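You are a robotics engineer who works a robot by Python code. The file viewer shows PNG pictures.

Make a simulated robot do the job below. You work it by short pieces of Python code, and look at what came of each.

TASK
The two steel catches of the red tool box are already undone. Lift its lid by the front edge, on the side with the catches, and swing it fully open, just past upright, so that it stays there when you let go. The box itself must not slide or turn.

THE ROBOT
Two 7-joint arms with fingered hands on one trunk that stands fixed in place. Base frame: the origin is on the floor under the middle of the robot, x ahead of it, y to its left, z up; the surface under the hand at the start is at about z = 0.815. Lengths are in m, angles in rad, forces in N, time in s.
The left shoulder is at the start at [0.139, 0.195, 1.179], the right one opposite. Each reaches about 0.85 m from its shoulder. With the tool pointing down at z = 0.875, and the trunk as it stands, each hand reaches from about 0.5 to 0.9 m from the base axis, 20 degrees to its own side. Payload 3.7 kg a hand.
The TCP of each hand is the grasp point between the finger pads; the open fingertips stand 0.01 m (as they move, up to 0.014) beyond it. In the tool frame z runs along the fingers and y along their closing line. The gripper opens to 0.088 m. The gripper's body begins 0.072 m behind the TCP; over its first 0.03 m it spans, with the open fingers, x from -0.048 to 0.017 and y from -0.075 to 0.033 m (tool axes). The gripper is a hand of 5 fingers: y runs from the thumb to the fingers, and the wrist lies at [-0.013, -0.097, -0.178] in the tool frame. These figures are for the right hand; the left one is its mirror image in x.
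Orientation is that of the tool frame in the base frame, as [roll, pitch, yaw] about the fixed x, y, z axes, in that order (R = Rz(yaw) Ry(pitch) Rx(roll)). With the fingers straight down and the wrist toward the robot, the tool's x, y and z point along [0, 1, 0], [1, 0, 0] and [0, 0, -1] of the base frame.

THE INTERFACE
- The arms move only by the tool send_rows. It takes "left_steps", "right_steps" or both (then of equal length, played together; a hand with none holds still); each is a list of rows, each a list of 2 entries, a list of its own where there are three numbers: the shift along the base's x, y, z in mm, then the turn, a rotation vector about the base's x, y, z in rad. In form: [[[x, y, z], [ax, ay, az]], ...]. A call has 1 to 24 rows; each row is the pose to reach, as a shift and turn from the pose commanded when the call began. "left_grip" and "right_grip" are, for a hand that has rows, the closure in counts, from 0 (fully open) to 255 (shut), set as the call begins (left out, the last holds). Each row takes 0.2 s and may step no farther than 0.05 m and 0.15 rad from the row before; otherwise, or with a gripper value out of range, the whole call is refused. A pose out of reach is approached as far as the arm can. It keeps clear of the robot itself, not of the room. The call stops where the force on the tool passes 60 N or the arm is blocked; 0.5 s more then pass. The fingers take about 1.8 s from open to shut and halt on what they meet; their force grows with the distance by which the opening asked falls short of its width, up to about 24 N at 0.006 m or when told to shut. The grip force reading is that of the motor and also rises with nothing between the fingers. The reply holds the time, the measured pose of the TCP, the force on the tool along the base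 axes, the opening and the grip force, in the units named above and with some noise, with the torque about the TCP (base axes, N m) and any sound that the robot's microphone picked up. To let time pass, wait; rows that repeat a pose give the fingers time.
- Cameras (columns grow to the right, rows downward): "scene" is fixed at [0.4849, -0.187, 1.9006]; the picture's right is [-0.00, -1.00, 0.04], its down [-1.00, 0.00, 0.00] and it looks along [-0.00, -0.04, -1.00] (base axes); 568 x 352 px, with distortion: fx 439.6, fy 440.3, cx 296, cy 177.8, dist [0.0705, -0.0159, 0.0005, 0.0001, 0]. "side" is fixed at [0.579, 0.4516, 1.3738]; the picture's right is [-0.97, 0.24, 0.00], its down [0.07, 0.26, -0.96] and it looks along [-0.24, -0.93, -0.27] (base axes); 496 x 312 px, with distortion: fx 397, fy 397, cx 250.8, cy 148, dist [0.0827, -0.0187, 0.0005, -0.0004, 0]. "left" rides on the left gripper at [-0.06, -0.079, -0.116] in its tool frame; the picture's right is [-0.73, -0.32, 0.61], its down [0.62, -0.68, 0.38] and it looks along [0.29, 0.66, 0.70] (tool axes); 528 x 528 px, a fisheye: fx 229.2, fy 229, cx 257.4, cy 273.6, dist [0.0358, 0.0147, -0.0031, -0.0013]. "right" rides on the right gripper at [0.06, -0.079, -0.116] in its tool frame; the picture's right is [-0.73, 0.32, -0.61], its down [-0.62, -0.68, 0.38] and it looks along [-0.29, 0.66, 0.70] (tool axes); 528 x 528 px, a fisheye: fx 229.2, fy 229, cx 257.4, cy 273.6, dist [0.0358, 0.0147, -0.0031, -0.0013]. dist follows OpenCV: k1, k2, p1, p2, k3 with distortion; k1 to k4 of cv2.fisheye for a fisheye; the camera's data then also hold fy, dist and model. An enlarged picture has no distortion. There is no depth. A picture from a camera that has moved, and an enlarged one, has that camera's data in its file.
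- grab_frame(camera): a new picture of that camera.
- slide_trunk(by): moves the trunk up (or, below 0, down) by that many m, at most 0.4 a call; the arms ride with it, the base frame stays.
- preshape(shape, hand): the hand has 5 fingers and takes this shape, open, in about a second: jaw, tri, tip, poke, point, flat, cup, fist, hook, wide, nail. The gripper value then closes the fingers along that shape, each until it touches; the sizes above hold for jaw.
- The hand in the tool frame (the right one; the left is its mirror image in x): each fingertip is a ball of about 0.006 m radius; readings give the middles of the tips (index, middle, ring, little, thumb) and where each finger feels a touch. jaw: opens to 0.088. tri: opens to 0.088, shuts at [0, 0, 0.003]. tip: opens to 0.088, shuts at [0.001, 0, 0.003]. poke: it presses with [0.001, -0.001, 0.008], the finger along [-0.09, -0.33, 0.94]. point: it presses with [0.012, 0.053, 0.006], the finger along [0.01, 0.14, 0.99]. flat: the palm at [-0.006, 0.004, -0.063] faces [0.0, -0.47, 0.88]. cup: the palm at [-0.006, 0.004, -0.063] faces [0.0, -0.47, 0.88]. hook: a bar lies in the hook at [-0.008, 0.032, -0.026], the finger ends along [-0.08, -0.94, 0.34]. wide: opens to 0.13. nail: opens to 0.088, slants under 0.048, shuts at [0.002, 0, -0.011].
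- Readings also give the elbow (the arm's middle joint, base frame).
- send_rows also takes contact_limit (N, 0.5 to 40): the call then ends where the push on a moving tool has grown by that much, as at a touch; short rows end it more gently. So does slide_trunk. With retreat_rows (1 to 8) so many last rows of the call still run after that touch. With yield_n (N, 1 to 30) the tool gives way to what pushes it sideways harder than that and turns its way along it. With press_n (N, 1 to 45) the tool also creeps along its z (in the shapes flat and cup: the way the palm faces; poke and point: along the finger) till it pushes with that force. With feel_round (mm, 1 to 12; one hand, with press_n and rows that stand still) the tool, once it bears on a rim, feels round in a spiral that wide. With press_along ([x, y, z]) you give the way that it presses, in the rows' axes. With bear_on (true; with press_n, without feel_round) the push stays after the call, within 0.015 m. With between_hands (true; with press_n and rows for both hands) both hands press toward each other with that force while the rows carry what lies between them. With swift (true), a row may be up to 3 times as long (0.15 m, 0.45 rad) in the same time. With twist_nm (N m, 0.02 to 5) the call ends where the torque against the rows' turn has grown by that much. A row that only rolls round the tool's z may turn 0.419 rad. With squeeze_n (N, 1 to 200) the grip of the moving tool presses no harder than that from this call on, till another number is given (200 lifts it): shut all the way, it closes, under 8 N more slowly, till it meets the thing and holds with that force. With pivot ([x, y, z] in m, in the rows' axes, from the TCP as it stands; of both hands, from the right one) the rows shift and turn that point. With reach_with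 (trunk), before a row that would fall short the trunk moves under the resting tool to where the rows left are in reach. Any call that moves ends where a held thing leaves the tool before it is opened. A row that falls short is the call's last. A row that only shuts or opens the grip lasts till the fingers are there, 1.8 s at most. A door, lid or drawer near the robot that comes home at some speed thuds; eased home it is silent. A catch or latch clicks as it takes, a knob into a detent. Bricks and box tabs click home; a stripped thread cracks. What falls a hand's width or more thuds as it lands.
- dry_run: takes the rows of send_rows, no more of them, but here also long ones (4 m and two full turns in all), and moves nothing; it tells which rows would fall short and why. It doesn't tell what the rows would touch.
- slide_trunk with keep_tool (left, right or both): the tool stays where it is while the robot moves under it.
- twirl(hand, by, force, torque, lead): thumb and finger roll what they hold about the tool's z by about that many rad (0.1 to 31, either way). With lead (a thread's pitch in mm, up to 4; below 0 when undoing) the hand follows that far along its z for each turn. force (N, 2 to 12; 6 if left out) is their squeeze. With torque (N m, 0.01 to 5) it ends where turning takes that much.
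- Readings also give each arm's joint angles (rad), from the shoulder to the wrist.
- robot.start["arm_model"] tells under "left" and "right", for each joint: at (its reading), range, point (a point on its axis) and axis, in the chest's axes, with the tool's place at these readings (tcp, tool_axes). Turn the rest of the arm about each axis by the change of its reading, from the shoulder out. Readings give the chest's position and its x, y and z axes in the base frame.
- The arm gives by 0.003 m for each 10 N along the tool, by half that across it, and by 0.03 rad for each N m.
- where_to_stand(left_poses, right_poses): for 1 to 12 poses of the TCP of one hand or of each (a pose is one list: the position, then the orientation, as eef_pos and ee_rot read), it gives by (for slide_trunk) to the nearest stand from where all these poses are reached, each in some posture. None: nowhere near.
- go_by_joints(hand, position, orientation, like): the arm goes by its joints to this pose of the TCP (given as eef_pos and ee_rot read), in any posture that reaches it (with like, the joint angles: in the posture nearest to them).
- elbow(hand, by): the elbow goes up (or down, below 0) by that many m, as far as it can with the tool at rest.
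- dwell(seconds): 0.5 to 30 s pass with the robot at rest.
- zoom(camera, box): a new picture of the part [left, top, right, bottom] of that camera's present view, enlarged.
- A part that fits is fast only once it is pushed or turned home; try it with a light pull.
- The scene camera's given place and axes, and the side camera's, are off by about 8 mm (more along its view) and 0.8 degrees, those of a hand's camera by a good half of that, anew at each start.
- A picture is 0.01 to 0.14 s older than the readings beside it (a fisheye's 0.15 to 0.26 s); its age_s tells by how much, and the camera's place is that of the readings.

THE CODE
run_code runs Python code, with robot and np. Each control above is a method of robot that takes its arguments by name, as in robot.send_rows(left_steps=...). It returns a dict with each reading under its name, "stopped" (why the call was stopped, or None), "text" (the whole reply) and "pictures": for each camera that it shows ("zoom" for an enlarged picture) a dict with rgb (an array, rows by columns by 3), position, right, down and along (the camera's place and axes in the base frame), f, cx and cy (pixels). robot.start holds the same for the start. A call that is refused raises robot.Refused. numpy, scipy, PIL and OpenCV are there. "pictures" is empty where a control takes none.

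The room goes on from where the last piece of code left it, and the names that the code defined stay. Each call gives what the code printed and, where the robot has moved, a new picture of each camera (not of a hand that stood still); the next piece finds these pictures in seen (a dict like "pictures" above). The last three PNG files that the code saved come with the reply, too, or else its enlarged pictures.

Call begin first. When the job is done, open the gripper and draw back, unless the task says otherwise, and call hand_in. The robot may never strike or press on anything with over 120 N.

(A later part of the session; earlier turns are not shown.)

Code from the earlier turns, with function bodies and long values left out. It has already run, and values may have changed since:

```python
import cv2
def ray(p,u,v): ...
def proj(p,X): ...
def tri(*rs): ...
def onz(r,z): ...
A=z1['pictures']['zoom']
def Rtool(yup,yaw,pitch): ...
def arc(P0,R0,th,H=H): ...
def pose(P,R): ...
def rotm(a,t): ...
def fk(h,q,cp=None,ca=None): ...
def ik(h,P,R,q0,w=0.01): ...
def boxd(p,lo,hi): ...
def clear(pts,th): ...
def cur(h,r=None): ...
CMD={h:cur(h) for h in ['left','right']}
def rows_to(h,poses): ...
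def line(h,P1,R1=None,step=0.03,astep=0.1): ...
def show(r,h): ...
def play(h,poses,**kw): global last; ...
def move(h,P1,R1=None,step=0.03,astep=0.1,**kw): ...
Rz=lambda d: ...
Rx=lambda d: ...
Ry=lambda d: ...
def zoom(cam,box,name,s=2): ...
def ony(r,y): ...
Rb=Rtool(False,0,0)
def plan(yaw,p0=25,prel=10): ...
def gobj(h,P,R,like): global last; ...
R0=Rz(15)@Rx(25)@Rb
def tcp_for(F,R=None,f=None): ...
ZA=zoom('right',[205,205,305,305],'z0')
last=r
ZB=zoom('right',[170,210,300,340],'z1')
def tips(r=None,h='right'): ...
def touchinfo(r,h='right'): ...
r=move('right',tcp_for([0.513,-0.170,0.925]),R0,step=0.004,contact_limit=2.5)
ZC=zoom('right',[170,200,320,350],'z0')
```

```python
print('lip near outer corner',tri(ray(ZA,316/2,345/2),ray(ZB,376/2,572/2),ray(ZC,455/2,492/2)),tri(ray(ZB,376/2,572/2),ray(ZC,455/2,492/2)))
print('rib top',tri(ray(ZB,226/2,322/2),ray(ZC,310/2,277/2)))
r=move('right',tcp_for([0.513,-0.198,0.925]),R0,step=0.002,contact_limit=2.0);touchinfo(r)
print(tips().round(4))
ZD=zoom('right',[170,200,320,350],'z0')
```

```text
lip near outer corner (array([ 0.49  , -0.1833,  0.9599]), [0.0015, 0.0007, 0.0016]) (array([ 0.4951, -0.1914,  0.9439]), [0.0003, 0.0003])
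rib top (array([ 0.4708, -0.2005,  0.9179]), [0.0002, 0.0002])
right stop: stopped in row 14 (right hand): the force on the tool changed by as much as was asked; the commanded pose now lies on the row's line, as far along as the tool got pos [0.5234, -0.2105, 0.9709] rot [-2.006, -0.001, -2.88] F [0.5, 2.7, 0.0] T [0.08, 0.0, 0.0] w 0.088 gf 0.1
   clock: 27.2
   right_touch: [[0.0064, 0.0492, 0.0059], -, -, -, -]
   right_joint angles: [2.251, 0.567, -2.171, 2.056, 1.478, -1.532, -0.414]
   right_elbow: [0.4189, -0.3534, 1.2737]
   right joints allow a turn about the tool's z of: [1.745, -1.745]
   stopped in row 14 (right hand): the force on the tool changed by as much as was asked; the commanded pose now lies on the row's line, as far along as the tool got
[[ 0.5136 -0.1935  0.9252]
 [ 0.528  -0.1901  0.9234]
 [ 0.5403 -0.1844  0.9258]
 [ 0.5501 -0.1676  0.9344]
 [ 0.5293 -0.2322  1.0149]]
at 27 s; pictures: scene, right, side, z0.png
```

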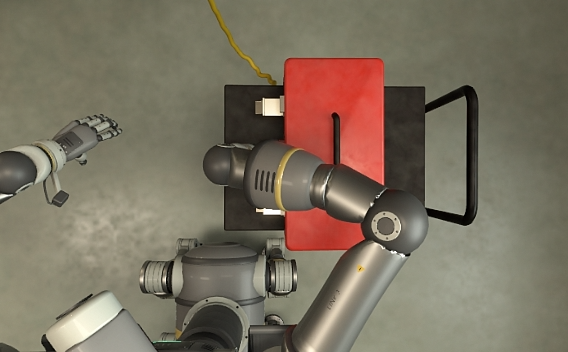

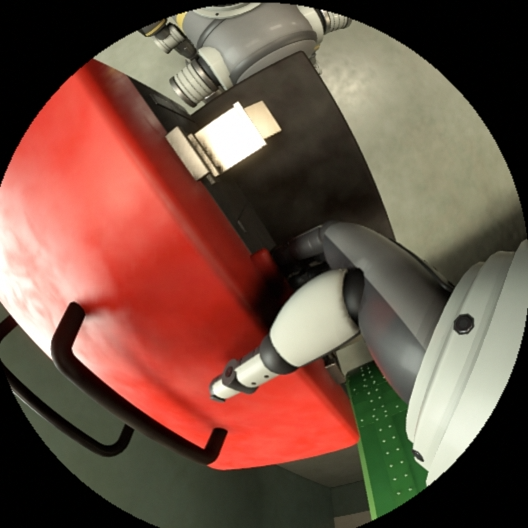

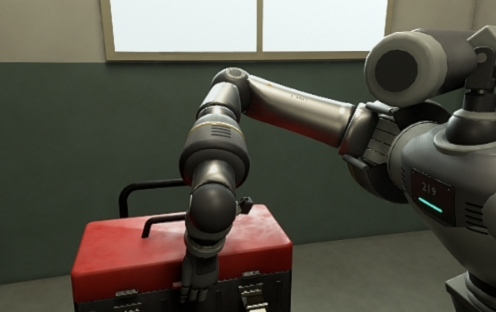

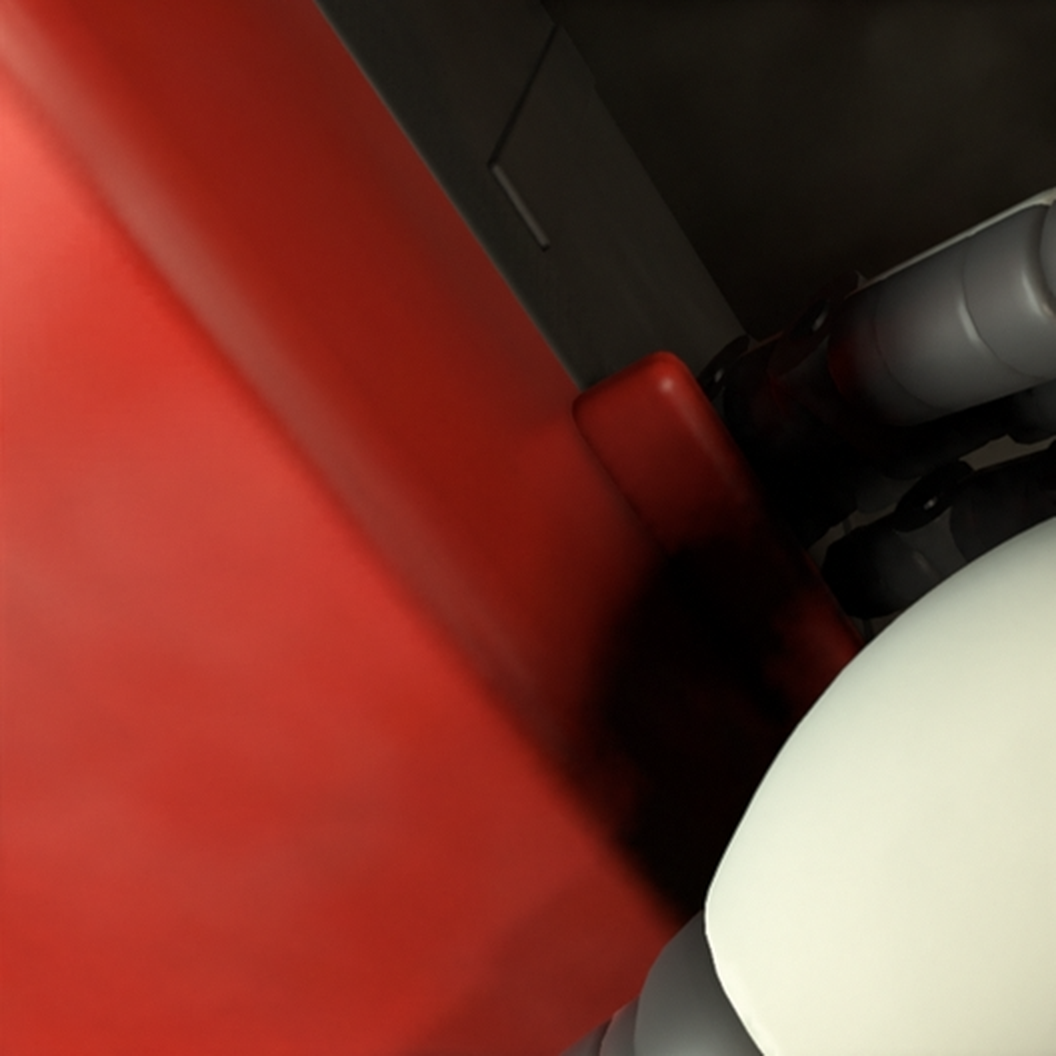

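```python
P,_=CMD['right']
r=move('right',P+[0,0.0012,0],R0);touchinfo(r)
P,_=CMD['right']
r=move('right',P+[0,0,0.02],R0,step=0.002,contact_limit=1.8);touchinfo(r)
print(tips().round(4))
r=robot.dwell(seconds=0.6);last=r;show(r,'right');touchinfo(r)
```

```text
right stop: None pos [0.5227, -0.2091, 0.9703] rot [-2.008, 0.0, -2.879] F [0.1, 1.1, -0.6] T [-0.01, 0.0, 0.0] w 0.0862 gf 0.0
   clock: 27.7
   right_touch: [[0.0064, 0.0465, 0.0068], -, -, -, -]
   right_joint angles: [2.251, 0.565, -2.169, 2.054, 1.48, -1.532, -0.412]
   right_elbow: [0.4152, -0.3512, 1.2722]
   right joints allow a turn about the tool's z of: [1.745, -1.745]
right stop: stopped in row 4 (right hand): the force on the tool changed by as much as was asked; the commanded pose now lies on the row's line, as far along as the tool got pos [0.523, -0.2105, 0.9746] rot [-2.006, 0.0, -2.881] F [0.1, 1.5, -1.6] T [0.04, -0.02, 0.0] w 0.086 gf 0.1
   clock: 29.0
   right_touch: [[0.0067, 0.0414, -0.0101], -, -, -, -]
   right_joint angles: [2.257, 0.567, -2.164, 2.058, 1.485, -1.539, -0.415]
   right_elbow: [0.416, -0.3534, 1.2746]
   right joints allow a turn about the tool's z of: [1.745, -1.745]
   stopped in row 4 (right hand): the force on the tool changed by as much as was asked; the commanded pose now lies on the row's line, as far along as the tool got
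[[ 0.5139 -0.1936  0.9283]
 [ 0.5277 -0.19    0.9271]
 [ 0.5399 -0.1844  0.9295]
 [ 0.5497 -0.1676  0.9382]
 [ 0.5288 -0.2322  1.0186]]
right stop: None pos [0.523, -0.2104, 0.9744] rot [-2.006, 0.0, -2.881] F [-0.6, 2.0, -2.1] T [0.02, -0.03, 0.0] w 0.0852 gf 0.2
   clock: 29.6
   right_mean force: [0.11, 1.29, -1.85]
   right_touch: [[0.0055, 0.0457, 0.0062], -, -, -, -]
   right_joint angles: [2.257, 0.567, -2.164, 2.058, 1.485, -1.539, -0.415]
   right_elbow: [0.416, -0.3534, 1.2746]
at 30 s; pictures: scene, right, side
```

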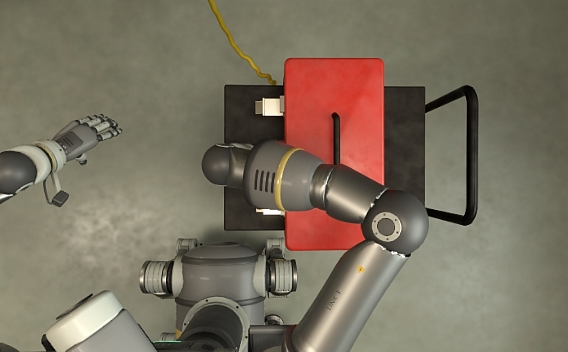

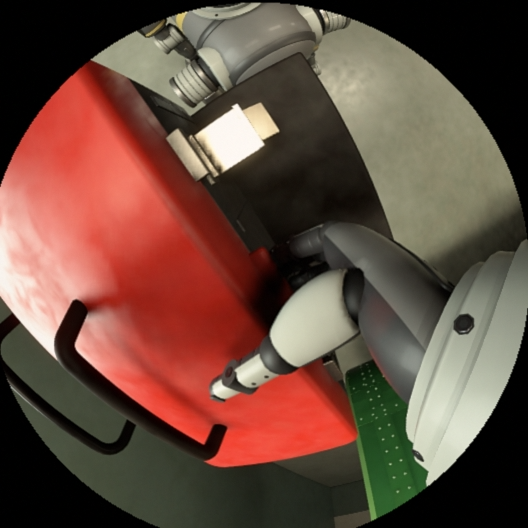

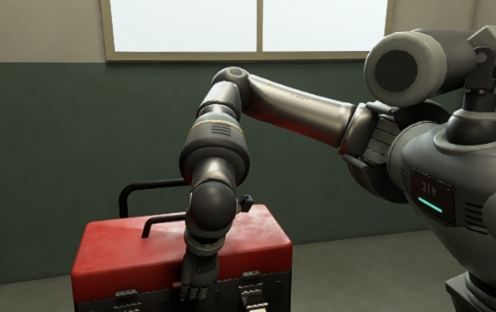

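```python
H=np.array([0.515,-0.410,0.940])
P,_=CMD['right']
cloc=np.array([0.0067,0.0414,-0.0101])
C0=P+R0@cloc;print(C0)
ps=[]
for t in np.arange(0.5,10.1,0.5):
    C=H+Rx(t)@(C0-H)+np.array([0,0.0005,0])
    ps.append((C-R0@cloc,R0))
r=play('right',ps[:8],contact_limit=12);touchinfo(r)
if not r['stopped']:
    r=play('right',ps[8:],contact_limit=10);touchinfo(r)
r=robot.dwell(seconds=0.6);last=r;show(r,'right');touchinfo(r);print(tips().round(4))
ZL2=zoom('left',[260,0,420,160],'z0')
```

```text
[ 0.50963074 -0.18649206  0.9413473 ]
right stop: None pos [0.5218, -0.2102, 0.99] rot [-2.009, 0.001, -2.88] F [-0.9, 4.0, -2.1] T [0.05, 0.0, 0.0] w 0.0853 gf 0.0
   clock: 31.7
   right_touch: [[0.0062, 0.0354, -0.0093], -, -, -, -]
   right_joint angles: [2.285, 0.581, -2.142, 2.065, 1.515, -1.559, -0.433]
   right_elbow: [0.4161, -0.3554, 1.2826]
   right joints allow a turn about the tool's z of: [1.92, -1.745]
right stop: None pos [0.5229, -0.2125, 1.0133] rot [-2.01, 0.001, -2.881] F [-1.2, 0.6, -2.3] T [0.03, -0.01, -0.01] w 0.0854 gf 0.0
   clock: 34.6
   right_touch: [[0.0058, 0.0347, -0.0107], -, -, -, -]
   right_joint angles: [2.327, 0.602, -2.117, 2.07, 1.553, -1.593, -0.464]
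   right_elbow: [0.4046, -0.3624, 1.2921]
   right joints allow a turn about the tool's z of: [1.92, -1.745]
right stop: None pos [0.5231, -0.213, 1.0133] rot [-2.009, 0.002, -2.879] F [-0.2, 1.3, -2.3] T [0.02, -0.01, 0.0] w 0.0851 gf 0.1
   clock: 35.2
   right_mean force: [-0.75, 1.8, -1.98]
   right_touch: [[0.0069, 0.0357, -0.0114], -, -, -, -]
   right_joint angles: [2.327, 0.602, -2.117, 2.07, 1.552, -1.595, -0.464]
   right_elbow: [0.4058, -0.3631, 1.2935]
[[ 0.514  -0.2014  0.9721]
 [ 0.5278 -0.1924  0.9659]
 [ 0.54   -0.1867  0.9683]
 [ 0.5498 -0.1699  0.9771]
 [ 0.5289 -0.2348  1.0573]]
at 35 s; pictures: scene, right, side, z0.png
```

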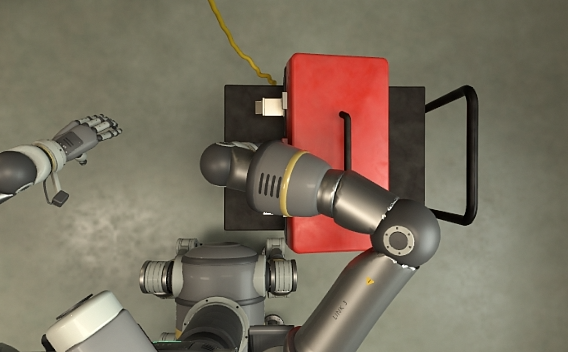

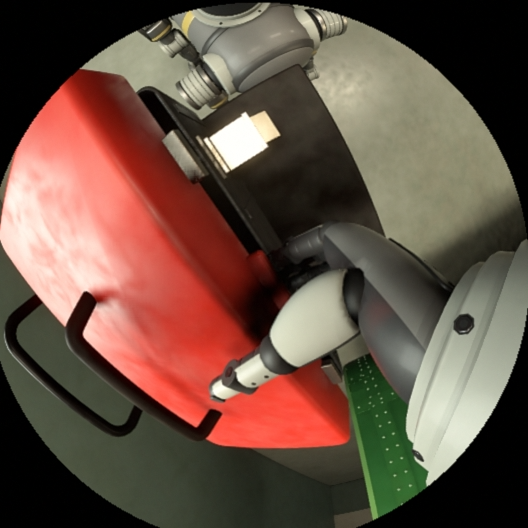

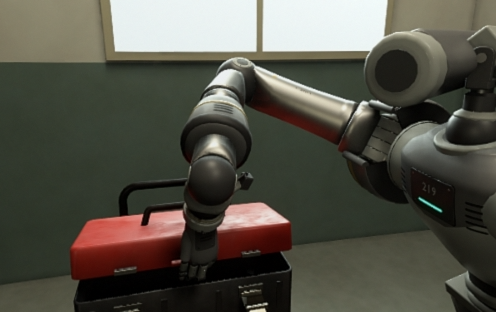

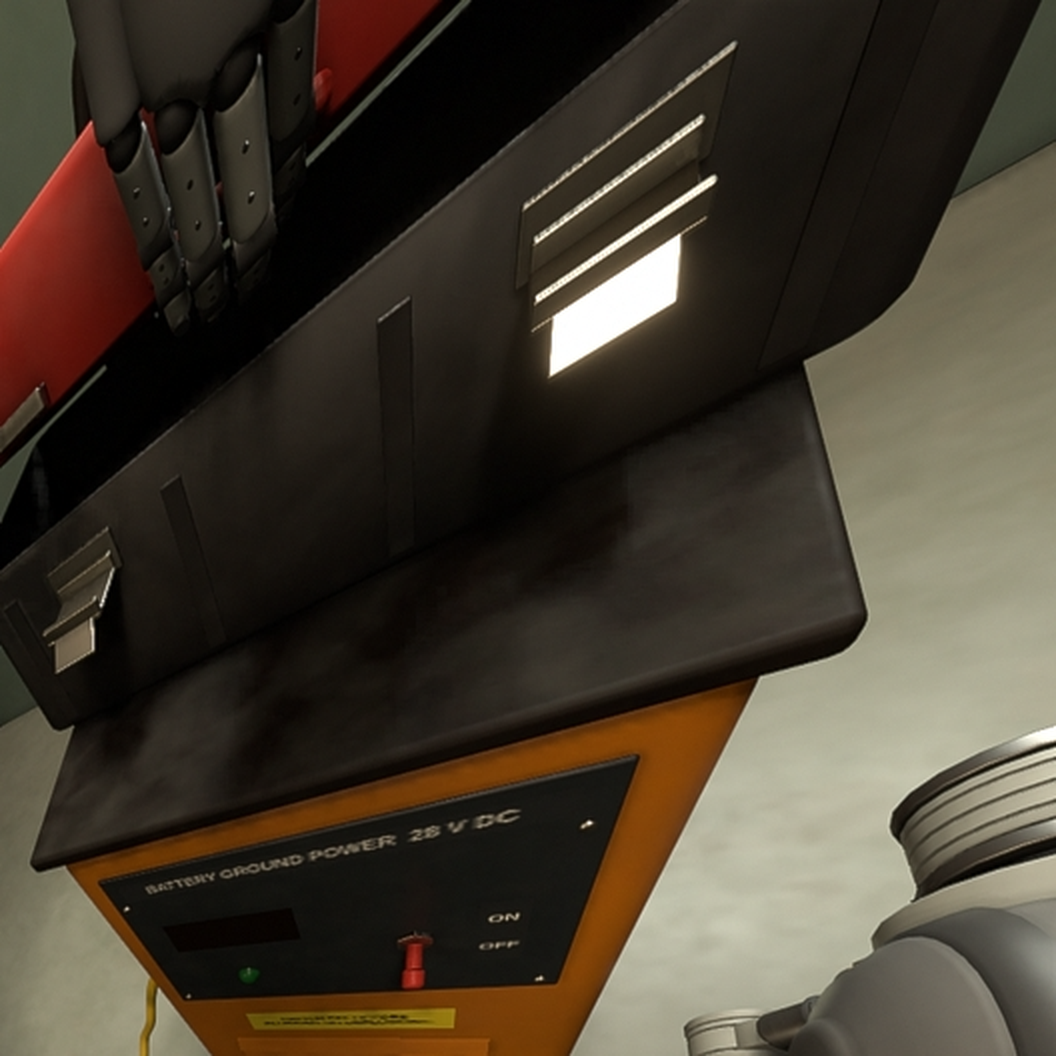

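```python
print(last['right_fingertips'])
def Ppose(t,ins,pitch):
    C=H+Rx(t)@(C0-H+np.array([0,-ins,0]))
    R=Rx(pitch-25)@R0
    return C-R@cloc,R
ps=[Ppose(10+4*s,0.011*s,25) for s in np.linspace(0.1,1,10)]
r=play('right',ps,contact_limit=5);touchinfo(r)
r=robot.dwell(seconds=0.6);last=r;show(r,'right');touchinfo(r);print(r['right_fingertips'])
ZE=zoom('right',[170,200,370,400],'z0')
```

```text
[[0.0059, 0.043, 0.0052], [-0.0098, 0.0509, 0.0032], [-0.0231, 0.0497, 0.0001], [-0.0369, 0.0476, -0.016], [0.0, -0.0494, 0.0018]]
right stop: None pos [0.5229, -0.2276, 1.026] rot [-2.009, 0.002, -2.879] F [1.4, 2.7, -1.8] T [0.0, -0.04, -0.02] w 0.0851 gf 0.1
   clock: 37.6
   right_touch: [[0.0062, 0.033, -0.0206], -, -, -, -]
   right_joint angles: [2.354, 0.649, -2.114, 2.082, 1.557, -1.613, -0.504]
   right_elbow: [0.3953, -0.3756, 1.2964]
   right joints allow a turn about the tool's z of: [1.92, -1.745]
right stop: None pos [0.5229, -0.2279, 1.0259] rot [-2.007, 0.002, -2.881] F [-0.2, 2.2, -1.5] T [0.01, -0.01, -0.07] w 0.0843 gf 0.2
   clock: 38.2
   right_mean force: [0.09, 2.1, -1.38]
   right_touch: [[0.0069, 0.0337, -0.0222], -, -, -, -]
   right_joint angles: [2.354, 0.651, -2.115, 2.082, 1.555, -1.613, -0.504]
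   right_elbow: [0.3953, -0.3756, 1.2964]
[[0.0044, 0.0408, 0.0048], [-0.0098, 0.0509, 0.0032], [-0.0231, 0.0497, 0.0001], [-0.0369, 0.0476, -0.016], [0.0, -0.0494, 0.0018]]
at 38 s; pictures: scene, right, side, z0.png
```

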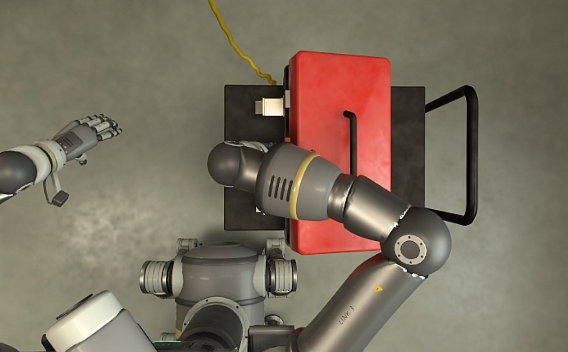

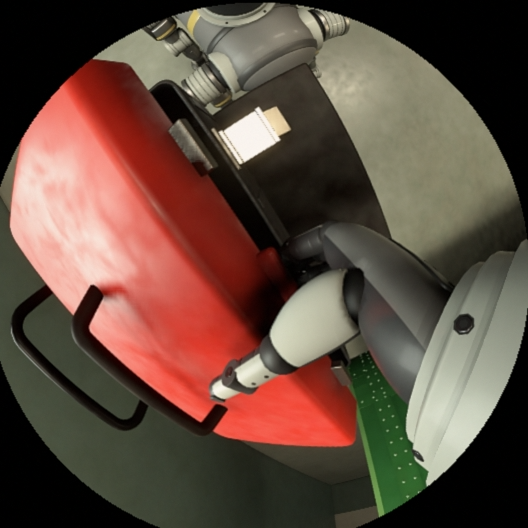

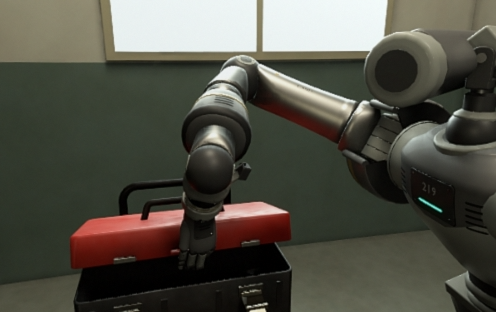

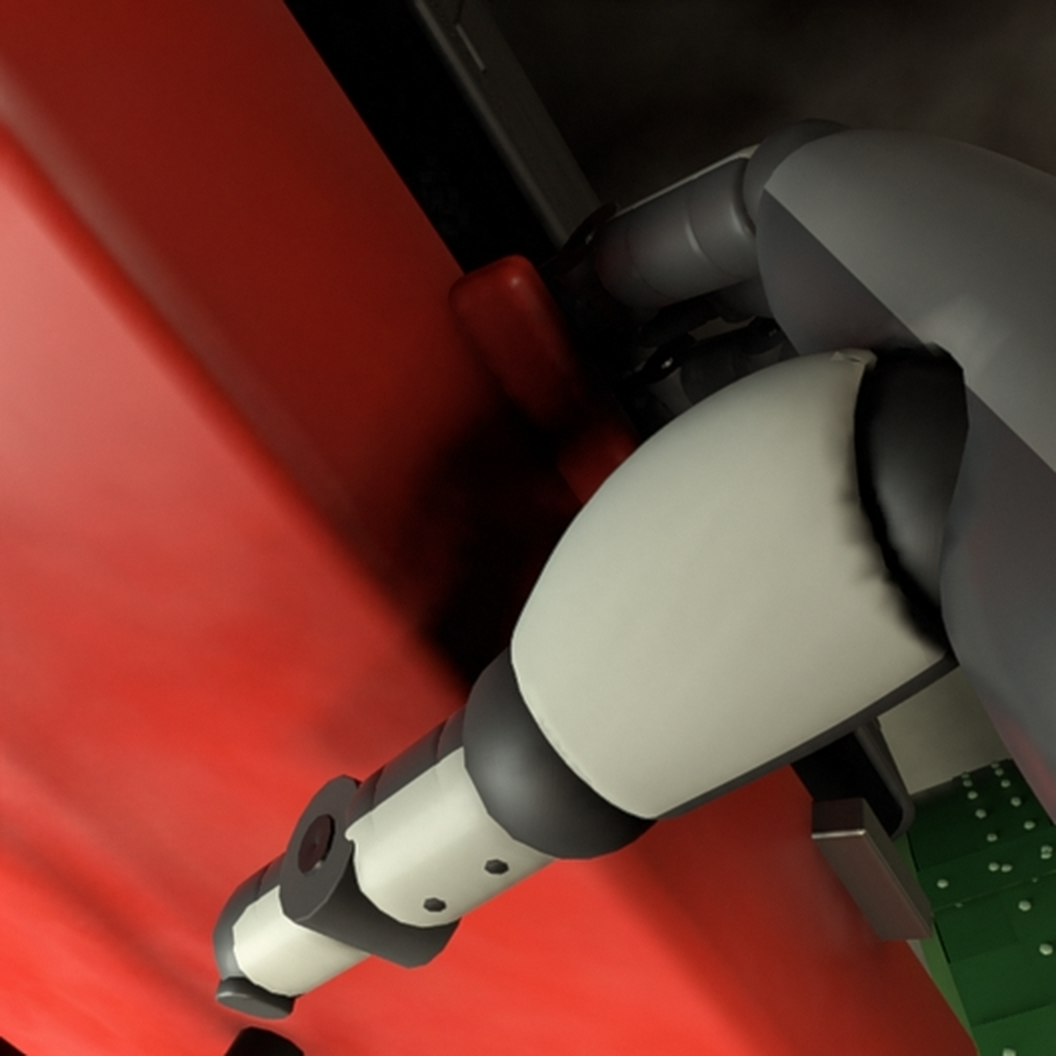

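```python
r=play('right',[CMD['right']]*5,right_grip=78,squeeze_n=4);touchinfo(r);print(r['right_fingertips'])
ZE=zoom('right',[170,200,370,400],'z0')
ZS=zoom('side',[130,190,290,290],'z1')
```

```text
right stop: None pos [0.5226, -0.2275, 1.026] rot [-2.009, 0.002, -2.881] F [0.5, 2.7, -0.5] T [0.03, -0.05, -0.07] w 0.0799 gf 4.8
   clock: 44.2
   right_mean force: [-0.53, 3.28, -1.23]
   right_touch: [[0.0074, 0.0321, -0.0221], -, -, -, -]
   right_joint angles: [2.354, 0.649, -2.114, 2.084, 1.557, -1.613, -0.504]
   right_elbow: [0.3953, -0.3756, 1.2964]
   right joints allow a turn about the tool's z of: [1.92, -1.745]
[[0.0046, 0.0442, 0.005], [-0.0097, 0.0447, 0.0029], [-0.0235, 0.0412, 0.0004], [-0.0361, 0.0429, -0.0129], [0.0005, -0.0411, 0.0041]]
at 45 s; pictures: scene, right, side, z0.png, z1.png
```

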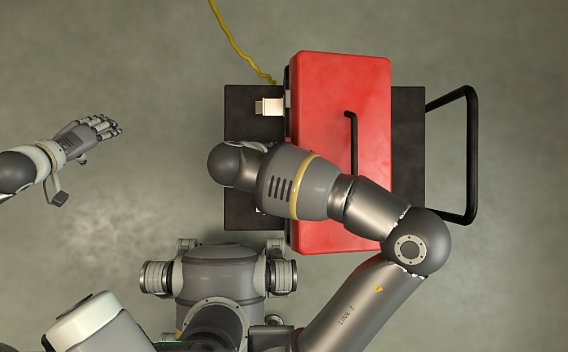

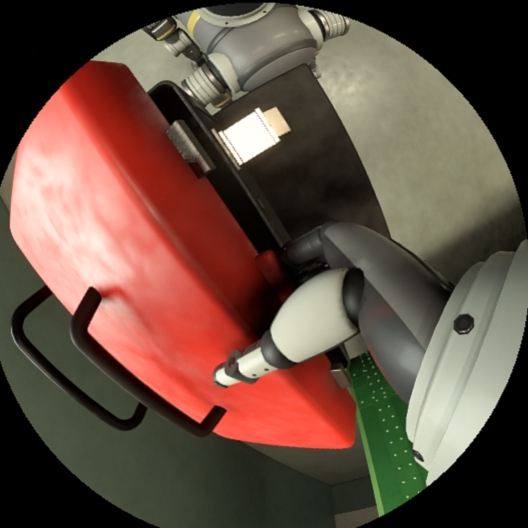

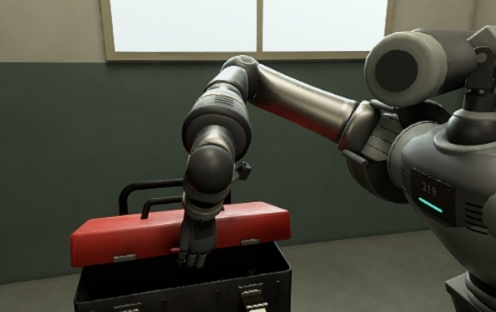

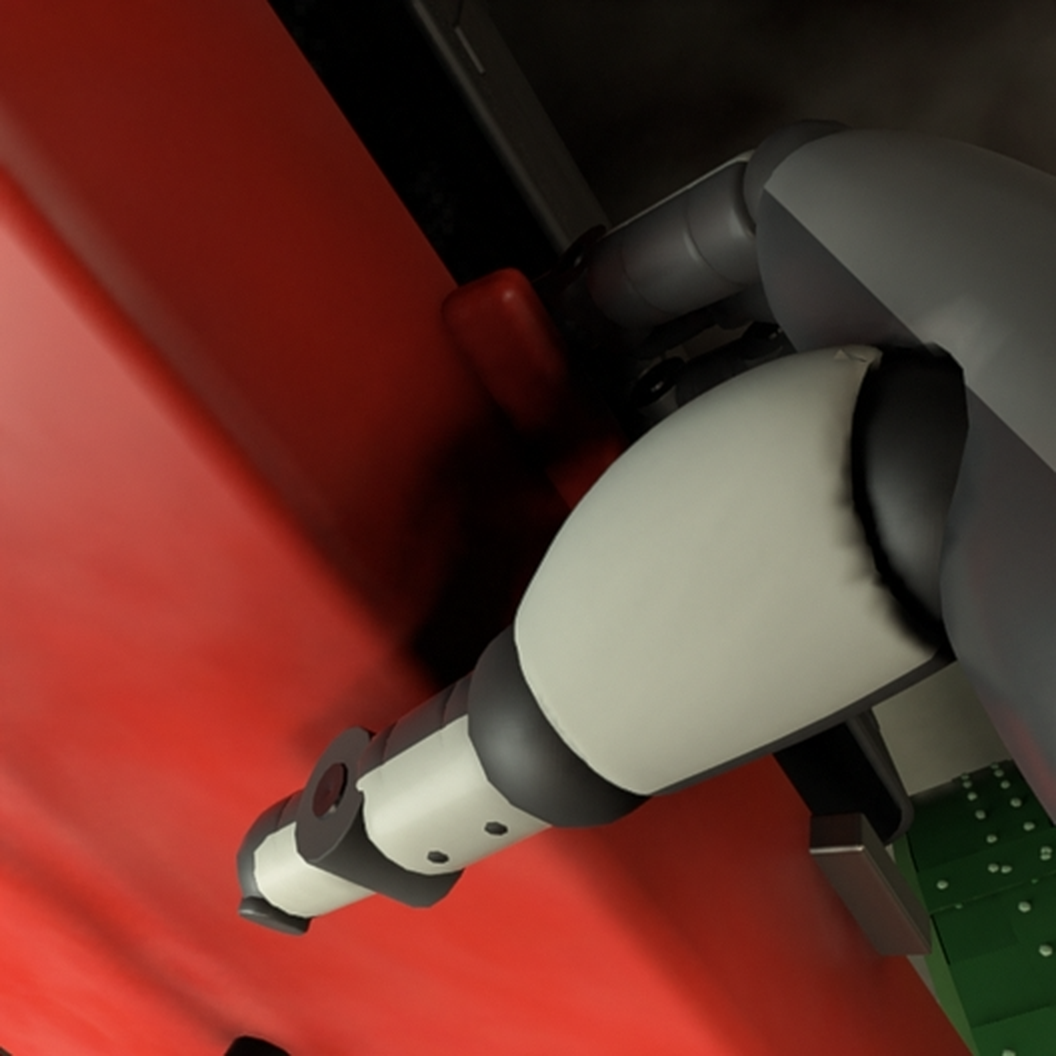

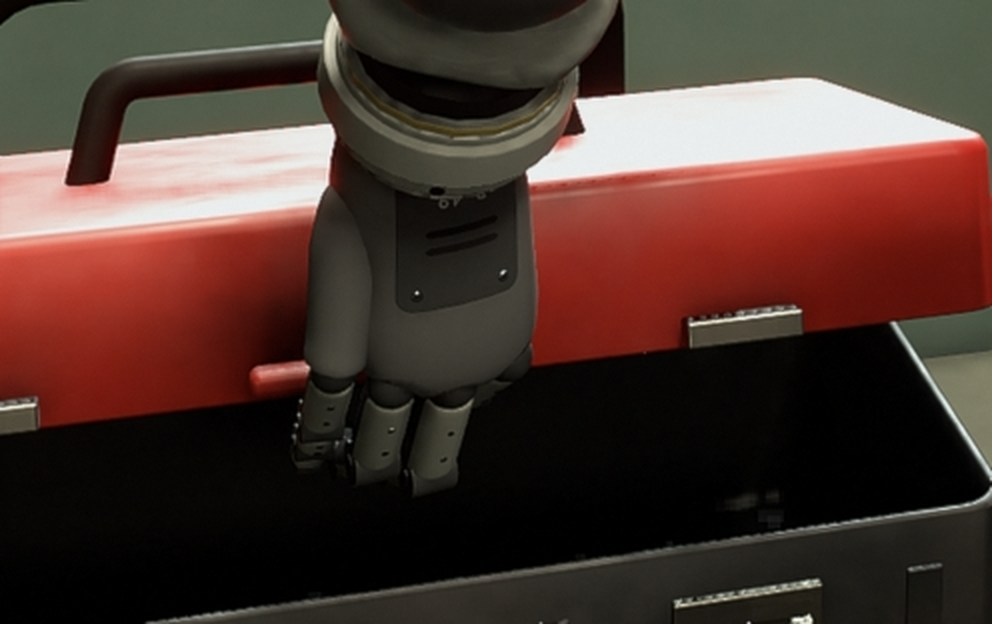

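```python
TH=14.0;INS=0.011
def swing(t1,ins=None,prel0=11,prel1=11,lim=5,dt=1.0):
    global TH,INS
    ins=INS if ins is None else ins
    n=int(max(2,np.ceil(abs(t1-TH)/dt)))
    ps=[Ppose(TH+(t1-TH)*s,INS+(ins-INS)*s,TH+(t1-TH)*s+prel0+(prel1-prel0)*s) for s in np.arange(1,n+1)/n]
    r=play('right',ps+[ps[-1]]*3,contact_limit=lim)
    if not r['stopped']: TH=t1;INS=ins
    F=np.array(r.get('right_mean force',r['right_wrist_force']));Fl=Rx(-TH)@F
    print('  TH',TH,'F lid frame (x,radial,tangential)',Fl.round(2),'touch',r.get('right_touch'),'tips',r['right_fingertips'][0],r['right_fingertips'][4],'q',r['right_joint angles'],r['right_elbow'])
    for l in r['text'].split('\n'):
        if 'sound' in l or 'short' in l or 'hear' in l: print('  ',l)
    return r,Fl
print(robot.dry_run(right_steps=rows_to('right',[Ppose(t,0.009,t+11) for t in range(20,111,5)]))['text'])
for t in [20,28,36,45]:
    r,Fl=swing(t,0.009)
    if r['stopped'] or abs(Fl[1])>4.5: break
```

```text
every row is in reach
right fingertips at the last pose, as now bent (base frame): [[0.514, -0.475, 1.131], [0.527, -0.475, 1.136], [0.541, -0.481, 1.14], [0.55, -0.487, 1.155], [0.528, -0.549, 1.089]]
right stop: None pos [0.521, -0.2349, 1.0451] rot [-2.107, 0.028, -2.883] F [-0.5, 1.8, -2.3] T [-0.02, -0.03, -0.01] w 0.077 gf 4.0
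  TH 20 F lid frame (x,radial,tangential) [-0.8   0.81 -2.25] touch [[0.0066, 0.0278, -0.021], None, None, None, None] tips [0.0037, 0.0383, 0.0048] [0.0005, -0.0392, 0.0043] q [2.409, 0.742, -2.082, 2.094, 1.607, -1.581, -0.579] [0.3721, -0.3994, 1.301]
right stop: None pos [0.524, -0.2529, 1.0673] rot [-2.242, 0.066, -2.888] F [-0.1, 1.1, -1.7] T [-0.02, 0.0, -0.03] w 0.077 gf 4.6
  TH 28 F lid frame (x,radial,tangential) [-0.53  0.26 -1.72] touch [[0.0061, 0.0271, -0.0213], None, None, None, None] tips [0.0044, 0.0389, 0.0049] [0.0005, -0.0392, 0.0043] q [2.45, 0.88, -2.025, 2.093, 1.672, -1.557, -0.693] [0.3413, -0.4336, 1.2961]
right stop: None pos [0.523, -0.2718, 1.0894] rot [-2.379, 0.098, -2.896] F [-0.7, 1.5, -1.6] T [-0.02, 0.04, 0.01] w 0.077 gf 3.7
  TH 36 F lid frame (x,radial,tangential) [-0.22  0.22 -1.37] touch [[0.0075, 0.0255, -0.0217], None, None, None, None] tips [0.0043, 0.036, 0.005] [0.0005, -0.0392, 0.0043] q [2.491, 1.007, -1.99, 2.061, 1.754, -1.536, -0.822] [0.3061, -0.4616, 1.2875]
right stop: None pos [0.5223, -0.2959, 1.1089] rot [-2.535, 0.135, -2.914] F [0.1, 0.4, -0.4] T [0.0, 0.02, 0.02] w 0.0619 gf 0.0
  TH 45 F lid frame (x,radial,tangential) [-0.06 -0.13 -0.95] touch [[0.0046, 0.0334, -0.004], None, None, None, None] tips [0.0048, 0.0358, 0.0027] [0.0008, -0.0338, 0.003] q [2.503, 1.136, -1.929, 2.0, 1.852, -1.532, -0.97] [0.2779, -0.483, 1.2694]
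at 57 s; pictures: scene, right, side
```

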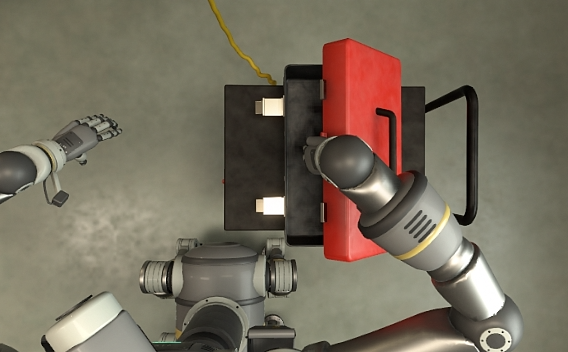

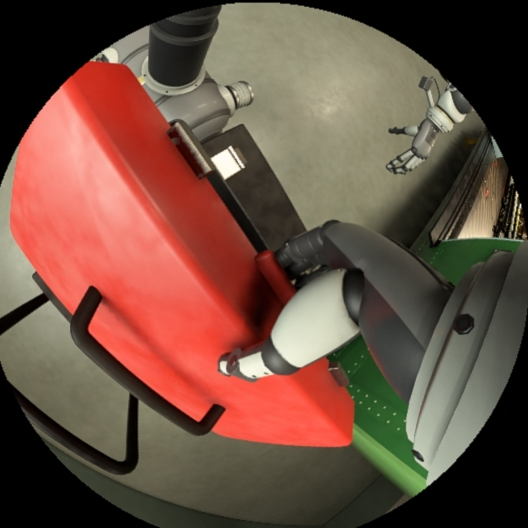

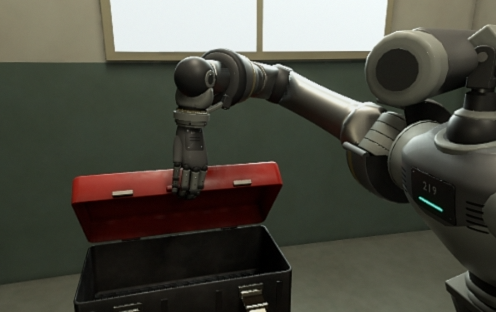

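```python
for t in [54,63,72,81,88]:
    r,Fl=swing(t,0.010,lim=4)
    if r['stopped'] or abs(Fl[1])>4: break
```

```text
right stop: None pos [0.5239, -0.3244, 1.1231] rot [-2.692, 0.172, -2.941] F [0.5, 0.2, 0.1] T [0.0, 0.02, 0.0] w 0.062 gf 0.1
  TH 54 F lid frame (x,radial,tangential) [ 0.06  0.35 -0.74] touch [[0.0069, 0.033, -0.0171], None, None, None, None] tips [0.0047, 0.0364, 0.0043] [-0.0002, -0.0368, 0.0022] q [2.501, 1.246, -1.878, 1.913, 1.953, -1.541, -1.114] [0.2515, -0.4987, 1.2536]
right stop: None pos [0.523, -0.3537, 1.1342] rot [-2.845, 0.195, -2.968] F [0.1, 0.4, 1.5] T [0.03, 0.03, 0.02] w 0.0619 gf 0.0
  TH 63 F lid frame (x,radial,tangential) [0.08 0.1  0.09] touch None tips [0.0047, 0.0374, 0.0047] [-0.0002, -0.0368, 0.0022] q [2.482, 1.323, -1.836, 1.798, 2.065, -1.564, -1.251] [0.2313, -0.513, 1.2373]
right stop: None pos [0.5227, -0.3859, 1.1402] rot [-3.004, 0.226, -3.0] F [-0.5, -0.2, 0.5] T [0.0, -0.01, 0.03] w 0.0621 gf 0.0
  TH 72 F lid frame (x,radial,tangential) [ 0.1  -0.24  0.64] touch [None, None, None, None, [-0.0006, -0.0324, 0.0023]] tips [0.0047, 0.0374, 0.0047] [0.0003, -0.0387, 0.0023] q [2.45, 1.382, -1.801, 1.663, 2.18, -1.593, -1.395] [0.217, -0.5185, 1.2231]
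right stop: None pos [0.5235, -0.4177, 1.142] rot [3.119, 0.247, -3.036] F [0.8, -0.3, -0.9] T [-0.02, -0.02, 0.0] w 0.0602 gf 0.1
  TH 81 F lid frame (x,radial,tangential) [-0.04  0.53  1.19] touch [None, None, None, None, [-0.0004, -0.0326, 0.0029]] tips [0.0047, 0.0374, 0.0047] [0.0003, -0.0387, 0.0023] q [2.402, 1.414, -1.78, 1.506, 2.306, -1.635, -1.532] [0.211, -0.5215, 1.2162]
right stop: None pos [0.5234, -0.4407, 1.1382] rot [2.996, 0.249, -3.069] F [-0.5, -1.5, -0.6] T [-0.04, 0.03, 0.01] w 0.0631 gf 0.1
  TH 88 F lid frame (x,radial,tangential) [ 0.06 -0.77  1.12] touch [None, None, None, None, [-0.0009, -0.0326, 0.003]] tips [0.0047, 0.0374, 0.0047] [0.0004, -0.0378, 0.0037] q [2.353, 1.417, -1.773, 1.367, 2.409, -1.682, -1.634] [0.2104, -0.5166, 1.2122]
at 70 s; pictures: scene, right, side
```

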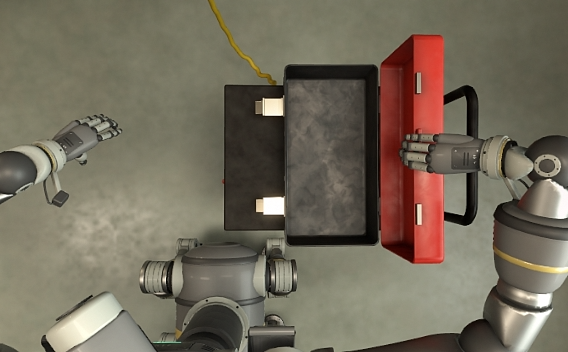

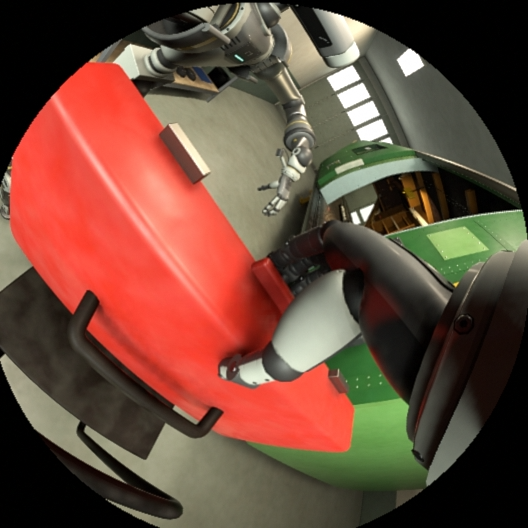

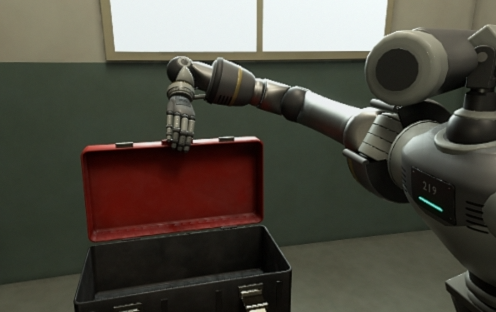

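```python
for t in range(90,116,2):
    r,Fl=swing(t,0.010,lim=3,dt=0.7)
    tc=r.get('right_touch')
    if r['stopped'] or abs(Fl[1])>4 or tc is None or tc[4] is None: break
```

```text
right stop: None pos [0.5234, -0.4489, 1.1389] rot [2.953, 0.254, -3.08] F [0.1, -1.5, -1.1] T [-0.01, 0.02, 0.01] w 0.0619 gf 0.0
  TH 90 F lid frame (x,radial,tangential) [ 0.3  -0.21  1.09] touch [None, None, None, None, [0.0002, -0.0319, 0.0034]] tips [0.0047, 0.0374, 0.0047] [0.0003, -0.0366, 0.0026] q [2.334, 1.415, -1.772, 1.319, 2.447, -1.7, -1.667] [0.2135, -0.5182, 1.2136]
right stop: None pos [0.5233, -0.4562, 1.1367] rot [2.918, 0.255, -3.089] F [1.4, -0.8, -1.0] T [0.01, 0.01, 0.03] w 0.0616 gf 0.0
  TH 92 F lid frame (x,radial,tangential) [ 0.5  -0.6   1.31] touch [None, None, None, None, [-0.0019, -0.0317, 0.0033]] tips [0.0047, 0.0374, 0.0047] [-0.0004, -0.0369, 0.0028] q [2.316, 1.414, -1.77, 1.278, 2.475, -1.717, -1.695] [0.2122, -0.5175, 1.2131]
right stop: None pos [0.5227, -0.4633, 1.1352] rot [2.886, 0.258, -3.096] F [-0.2, -1.8, -1.4] T [0.01, -0.01, 0.01] w 0.0616 gf 0.1
  TH 94 F lid frame (x,radial,tangential) [ 0.21 -0.96  1.35] touch [None, None, None, None, [-0.0007, -0.0327, 0.0031]] tips [0.0047, 0.0374, 0.0047] [-0.0004, -0.0369, 0.0028] q [2.299, 1.407, -1.768, 1.23, 2.505, -1.737, -1.724] [0.2162, -0.5159, 1.21]
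right stop: None pos [0.5243, -0.4699, 1.1324] rot [2.849, 0.26, -3.105] F [0.6, -1.8, 0.4] T [0.01, 0.02, -0.02] w 0.0629 gf 0.1
  TH 96 F lid frame (x,radial,tangential) [-0.19 -0.04  1.82] touch [None, None, None, None, [-0.0003, -0.0322, 0.0026]] tips [0.0047, 0.0374, 0.0047] [0.0006, -0.0364, 0.0027] q [2.276, 1.401, -1.768, 1.183, 2.538, -1.754, -1.754] [0.2176, -0.5178, 1.2095]
right stop: None pos [0.5238, -0.4779, 1.1315] rot [2.811, 0.259, -3.115] F [-1.4, -1.6, -0.6] T [-0.02, -0.02, -0.02] w 0.0613 gf 0.0
  TH 98 F lid frame (x,radial,tangential) [ 0.31 -0.29  1.69] touch [None, None, None, None, [-0.0001, -0.0316, 0.0034]] tips [0.0047, 0.0374, 0.0047] [0.0003, -0.0371, 0.0019] q [2.253, 1.395, -1.768, 1.133, 2.574, -1.775, -1.785] [0.2233, -0.5173, 1.2081]
right stop: None pos [0.5228, -0.4839, 1.1282] rot [2.778, 0.261, -3.125] F [0.2, -1.7, -0.4] T [0.01, -0.03, 0.01] w 0.0609 gf 0.1
  TH 100 F lid frame (x,radial,tangential) [ 0.48 -0.36  1.81] touch [None, None, None, None, [0.0003, -0.0313, 0.0029]] tips [0.0047, 0.0374, 0.0047] [0.0003, -0.0371, 0.0019] q [2.231, 1.386, -1.768, 1.086, 2.608, -1.798, -1.813] [0.2279, -0.517, 1.2054]
right stop: None pos [0.5234, -0.4892, 1.1259] rot [2.741, 0.263, -3.134] F [0.6, -0.4, 0.7] T [-0.01, -0.01, 0.0] w 0.0621 gf 0.0
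  TH 102 F lid frame (x,radial,tangential) [-0.06  0.02  0.32] touch None tips [0.0047, 0.0374, 0.0047] [0.0003, -0.0371, 0.0019] q [2.203, 1.374, -1.768, 1.03, 2.644, -1.824, -1.845] [0.2287, -0.5168, 1.2066]
at 80 s; pictures: scene, right, side
```

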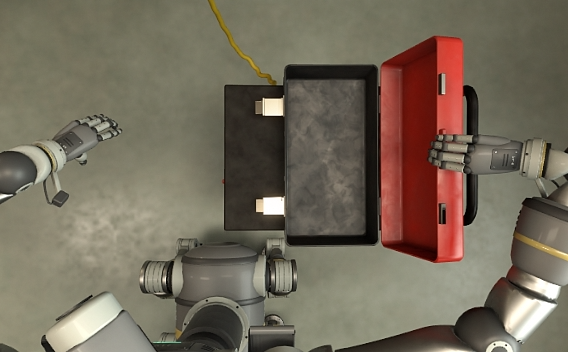

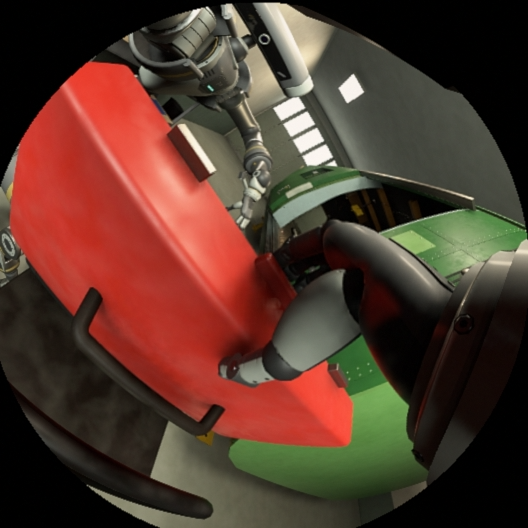

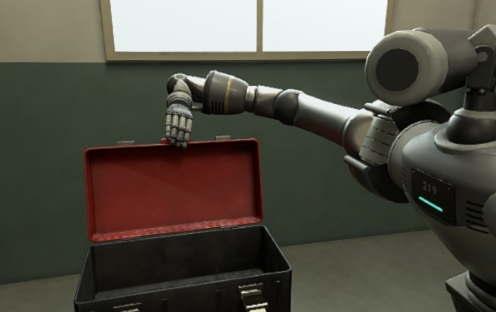

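```python
r=play('right',[CMD['right']]*4,right_grip=0,squeeze_n=200);touchinfo(r);print(r['right_fingertips'])
P,R=CMD['right']
rad=Rx(103)@np.array([0,1.,0])
ps=line('right',P+0.06*rad,R,step=0.005)
d=robot.dry_run(right_steps=rows_to('right',ps));print(d['text'])
if 'every row' in d['text']:
    r=play('right',ps,contact_limit=3);touchinfo(r);print(tips().round(3))
```

```text
right stop: None pos [0.5233, -0.4893, 1.126] rot [2.741, 0.263, -3.134] F [-0.8, 0.3, 0.3] T [-0.01, 0.0, 0.0] w 0.0869 gf 0.0
   clock: 81.6
   right_mean force: [-0.08, -0.04, -0.2]
   right_joint angles: [2.204, 1.374, -1.768, 1.03, 2.644, -1.824, -1.845]
   right_elbow: [0.2287, -0.5168, 1.2066]
   right joints allow a turn about the tool's z of: [4.538, -0.349]
[[0.0059, 0.0482, 0.0033], [-0.0094, 0.0498, 0.0028], [-0.0228, 0.0508, -0.0002], [-0.0348, 0.0457, -0.0142], [0.0003, -0.0497, 0.0005]]
every row is in reach
right fingertips at the last pose, as now bent (base frame): [[0.513, -0.458, 1.198], [0.527, -0.456, 1.203], [0.54, -0.457, 1.209], [0.548, -0.467, 1.224], [0.529, -0.549, 1.164]]
right stop: None pos [0.5222, -0.5035, 1.1833] rot [2.741, 0.263, -3.134] F [0.2, -0.3, 0.7] T [0.02, 0.01, 0.0] w 0.0869 gf 0.0
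   clock: 84.4
   right_joint angles: [2.279, 1.29, -1.686, 0.86, 2.606, -1.972, -1.758]
   right_elbow: [0.2504, -0.5052, 1.2262]
   right joints allow a turn about the tool's z of: [4.189, 0.0]
[[ 0.512 -0.458  1.197]
 [ 0.527 -0.457  1.202]
 [ 0.539 -0.457  1.209]
 [ 0.547 -0.467  1.222]
 [ 0.527 -0.549  1.164]]
at 84 s; pictures: scene, right, side
```

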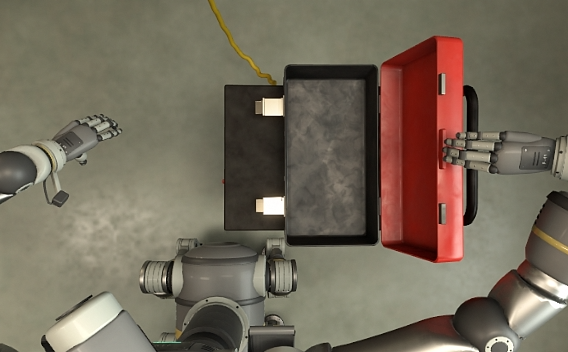

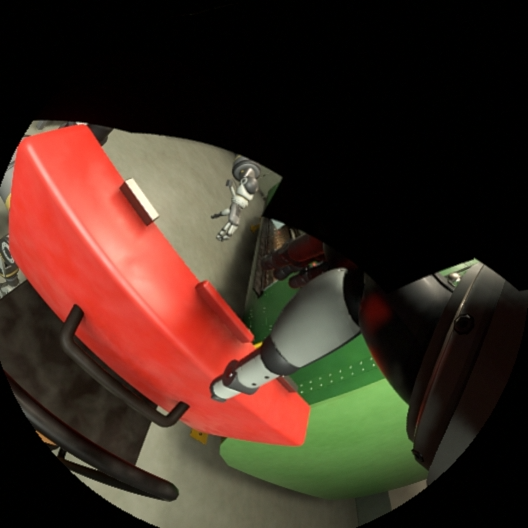

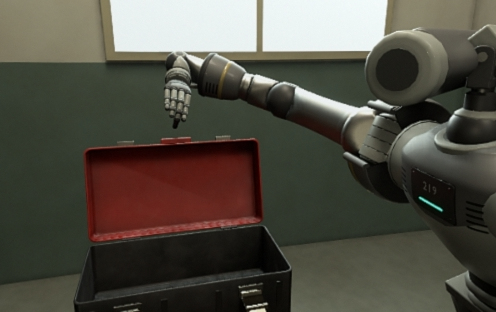

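```python
P,R=CMD['right']
R1=Rx(100)@Rz(20)@R0@np.eye(3)
R1=Rx(85)@Rz(35)@Rx(10)@Rb
ps=line('right',[0.50,-0.53,1.31],R1,step=0.012,astep=0.05)
d=robot.dry_run(right_steps=rows_to('right',ps));print(d['text'])
if 'every row' in d['text']:
    r=play('right',ps);touchinfo(r);print(tips().round(3))
r=robot.dwell(seconds=3);last=r;show(r,'right');touchinfo(r)
A2=zoom('scene',[215,45,435,265],'z0')
a=A['rgb'].astype(float);b=A2['rgb'].astype(float)
for name,(x0,y0,x1,y1) in dict(catch_far=(168,76,216,120),catch_near=(168,235,216,280),cart=(112,52,160,90)).items():
    t=cv2.cvtColor(A['rgb'],cv2.COLOR_RGB2GRAY)[y0:y1,x0:x1];im=cv2.cvtColor(A2['rgb'],cv2.COLOR_RGB2GRAY)[y0-10:y1+10,x0-10:x1+10]
    m=cv2.matchTemplate(im,t,cv2.TM_CCOEFF_NORMED);print(name,np.array(np.unravel_index(m.argmax(),m.shape))-10,m.max().round(3))
A3=zoom('scene',[360,20,500,280],'z1')
B3=zoom('side',[60,110,310,312],'z2')
```

```text
every row is in reach
right fingertips at the last pose, as now bent (base frame): [[0.493, -0.482, 1.307], [0.504, -0.479, 1.316], [0.514, -0.479, 1.326], [0.515, -0.485, 1.345], [0.505, -0.579, 1.306]]
right stop: None pos [0.4996, -0.53, 1.3091] rot [3.076, 0.608, -3.084] F [0.9, 0.2, 0.1] T [-0.02, -0.02, 0.0] w 0.0869 gf 0.2
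   clock: 87.0
   right_joint angles: [2.662, 1.304, -1.588, 0.948, 2.258, -1.96, -1.77]
   right_elbow: [0.2222, -0.5097, 1.2616]
   right joints allow a turn about the tool's z of: [3.316, -0.175]
[[ 0.492 -0.482  1.306]
 [ 0.504 -0.48   1.315]
 [ 0.513 -0.478  1.325]
 [ 0.516 -0.484  1.343]
 [ 0.504 -0.579  1.306]]
right stop: None pos [0.4997, -0.5301, 1.3088] rot [3.073, 0.607, -3.083] F [0.4, -0.2, 0.2] T [-0.03, -0.01, 0.03] w 0.0869 gf 0.0
   clock: 90.0
   right_mean force: [0.07, -0.08, 0.23]
   right_joint angles: [2.662, 1.304, -1.588, 0.949, 2.258, -1.96, -1.77]
   right_elbow: [0.2196, -0.5095, 1.2644]
catch_far [0 0] 0.961
catch_near [0 0] 0.989
cart [0 0] 1.0
at 90 s; pictures: scene, right, side, z0.png, z1.png, z2.png
```

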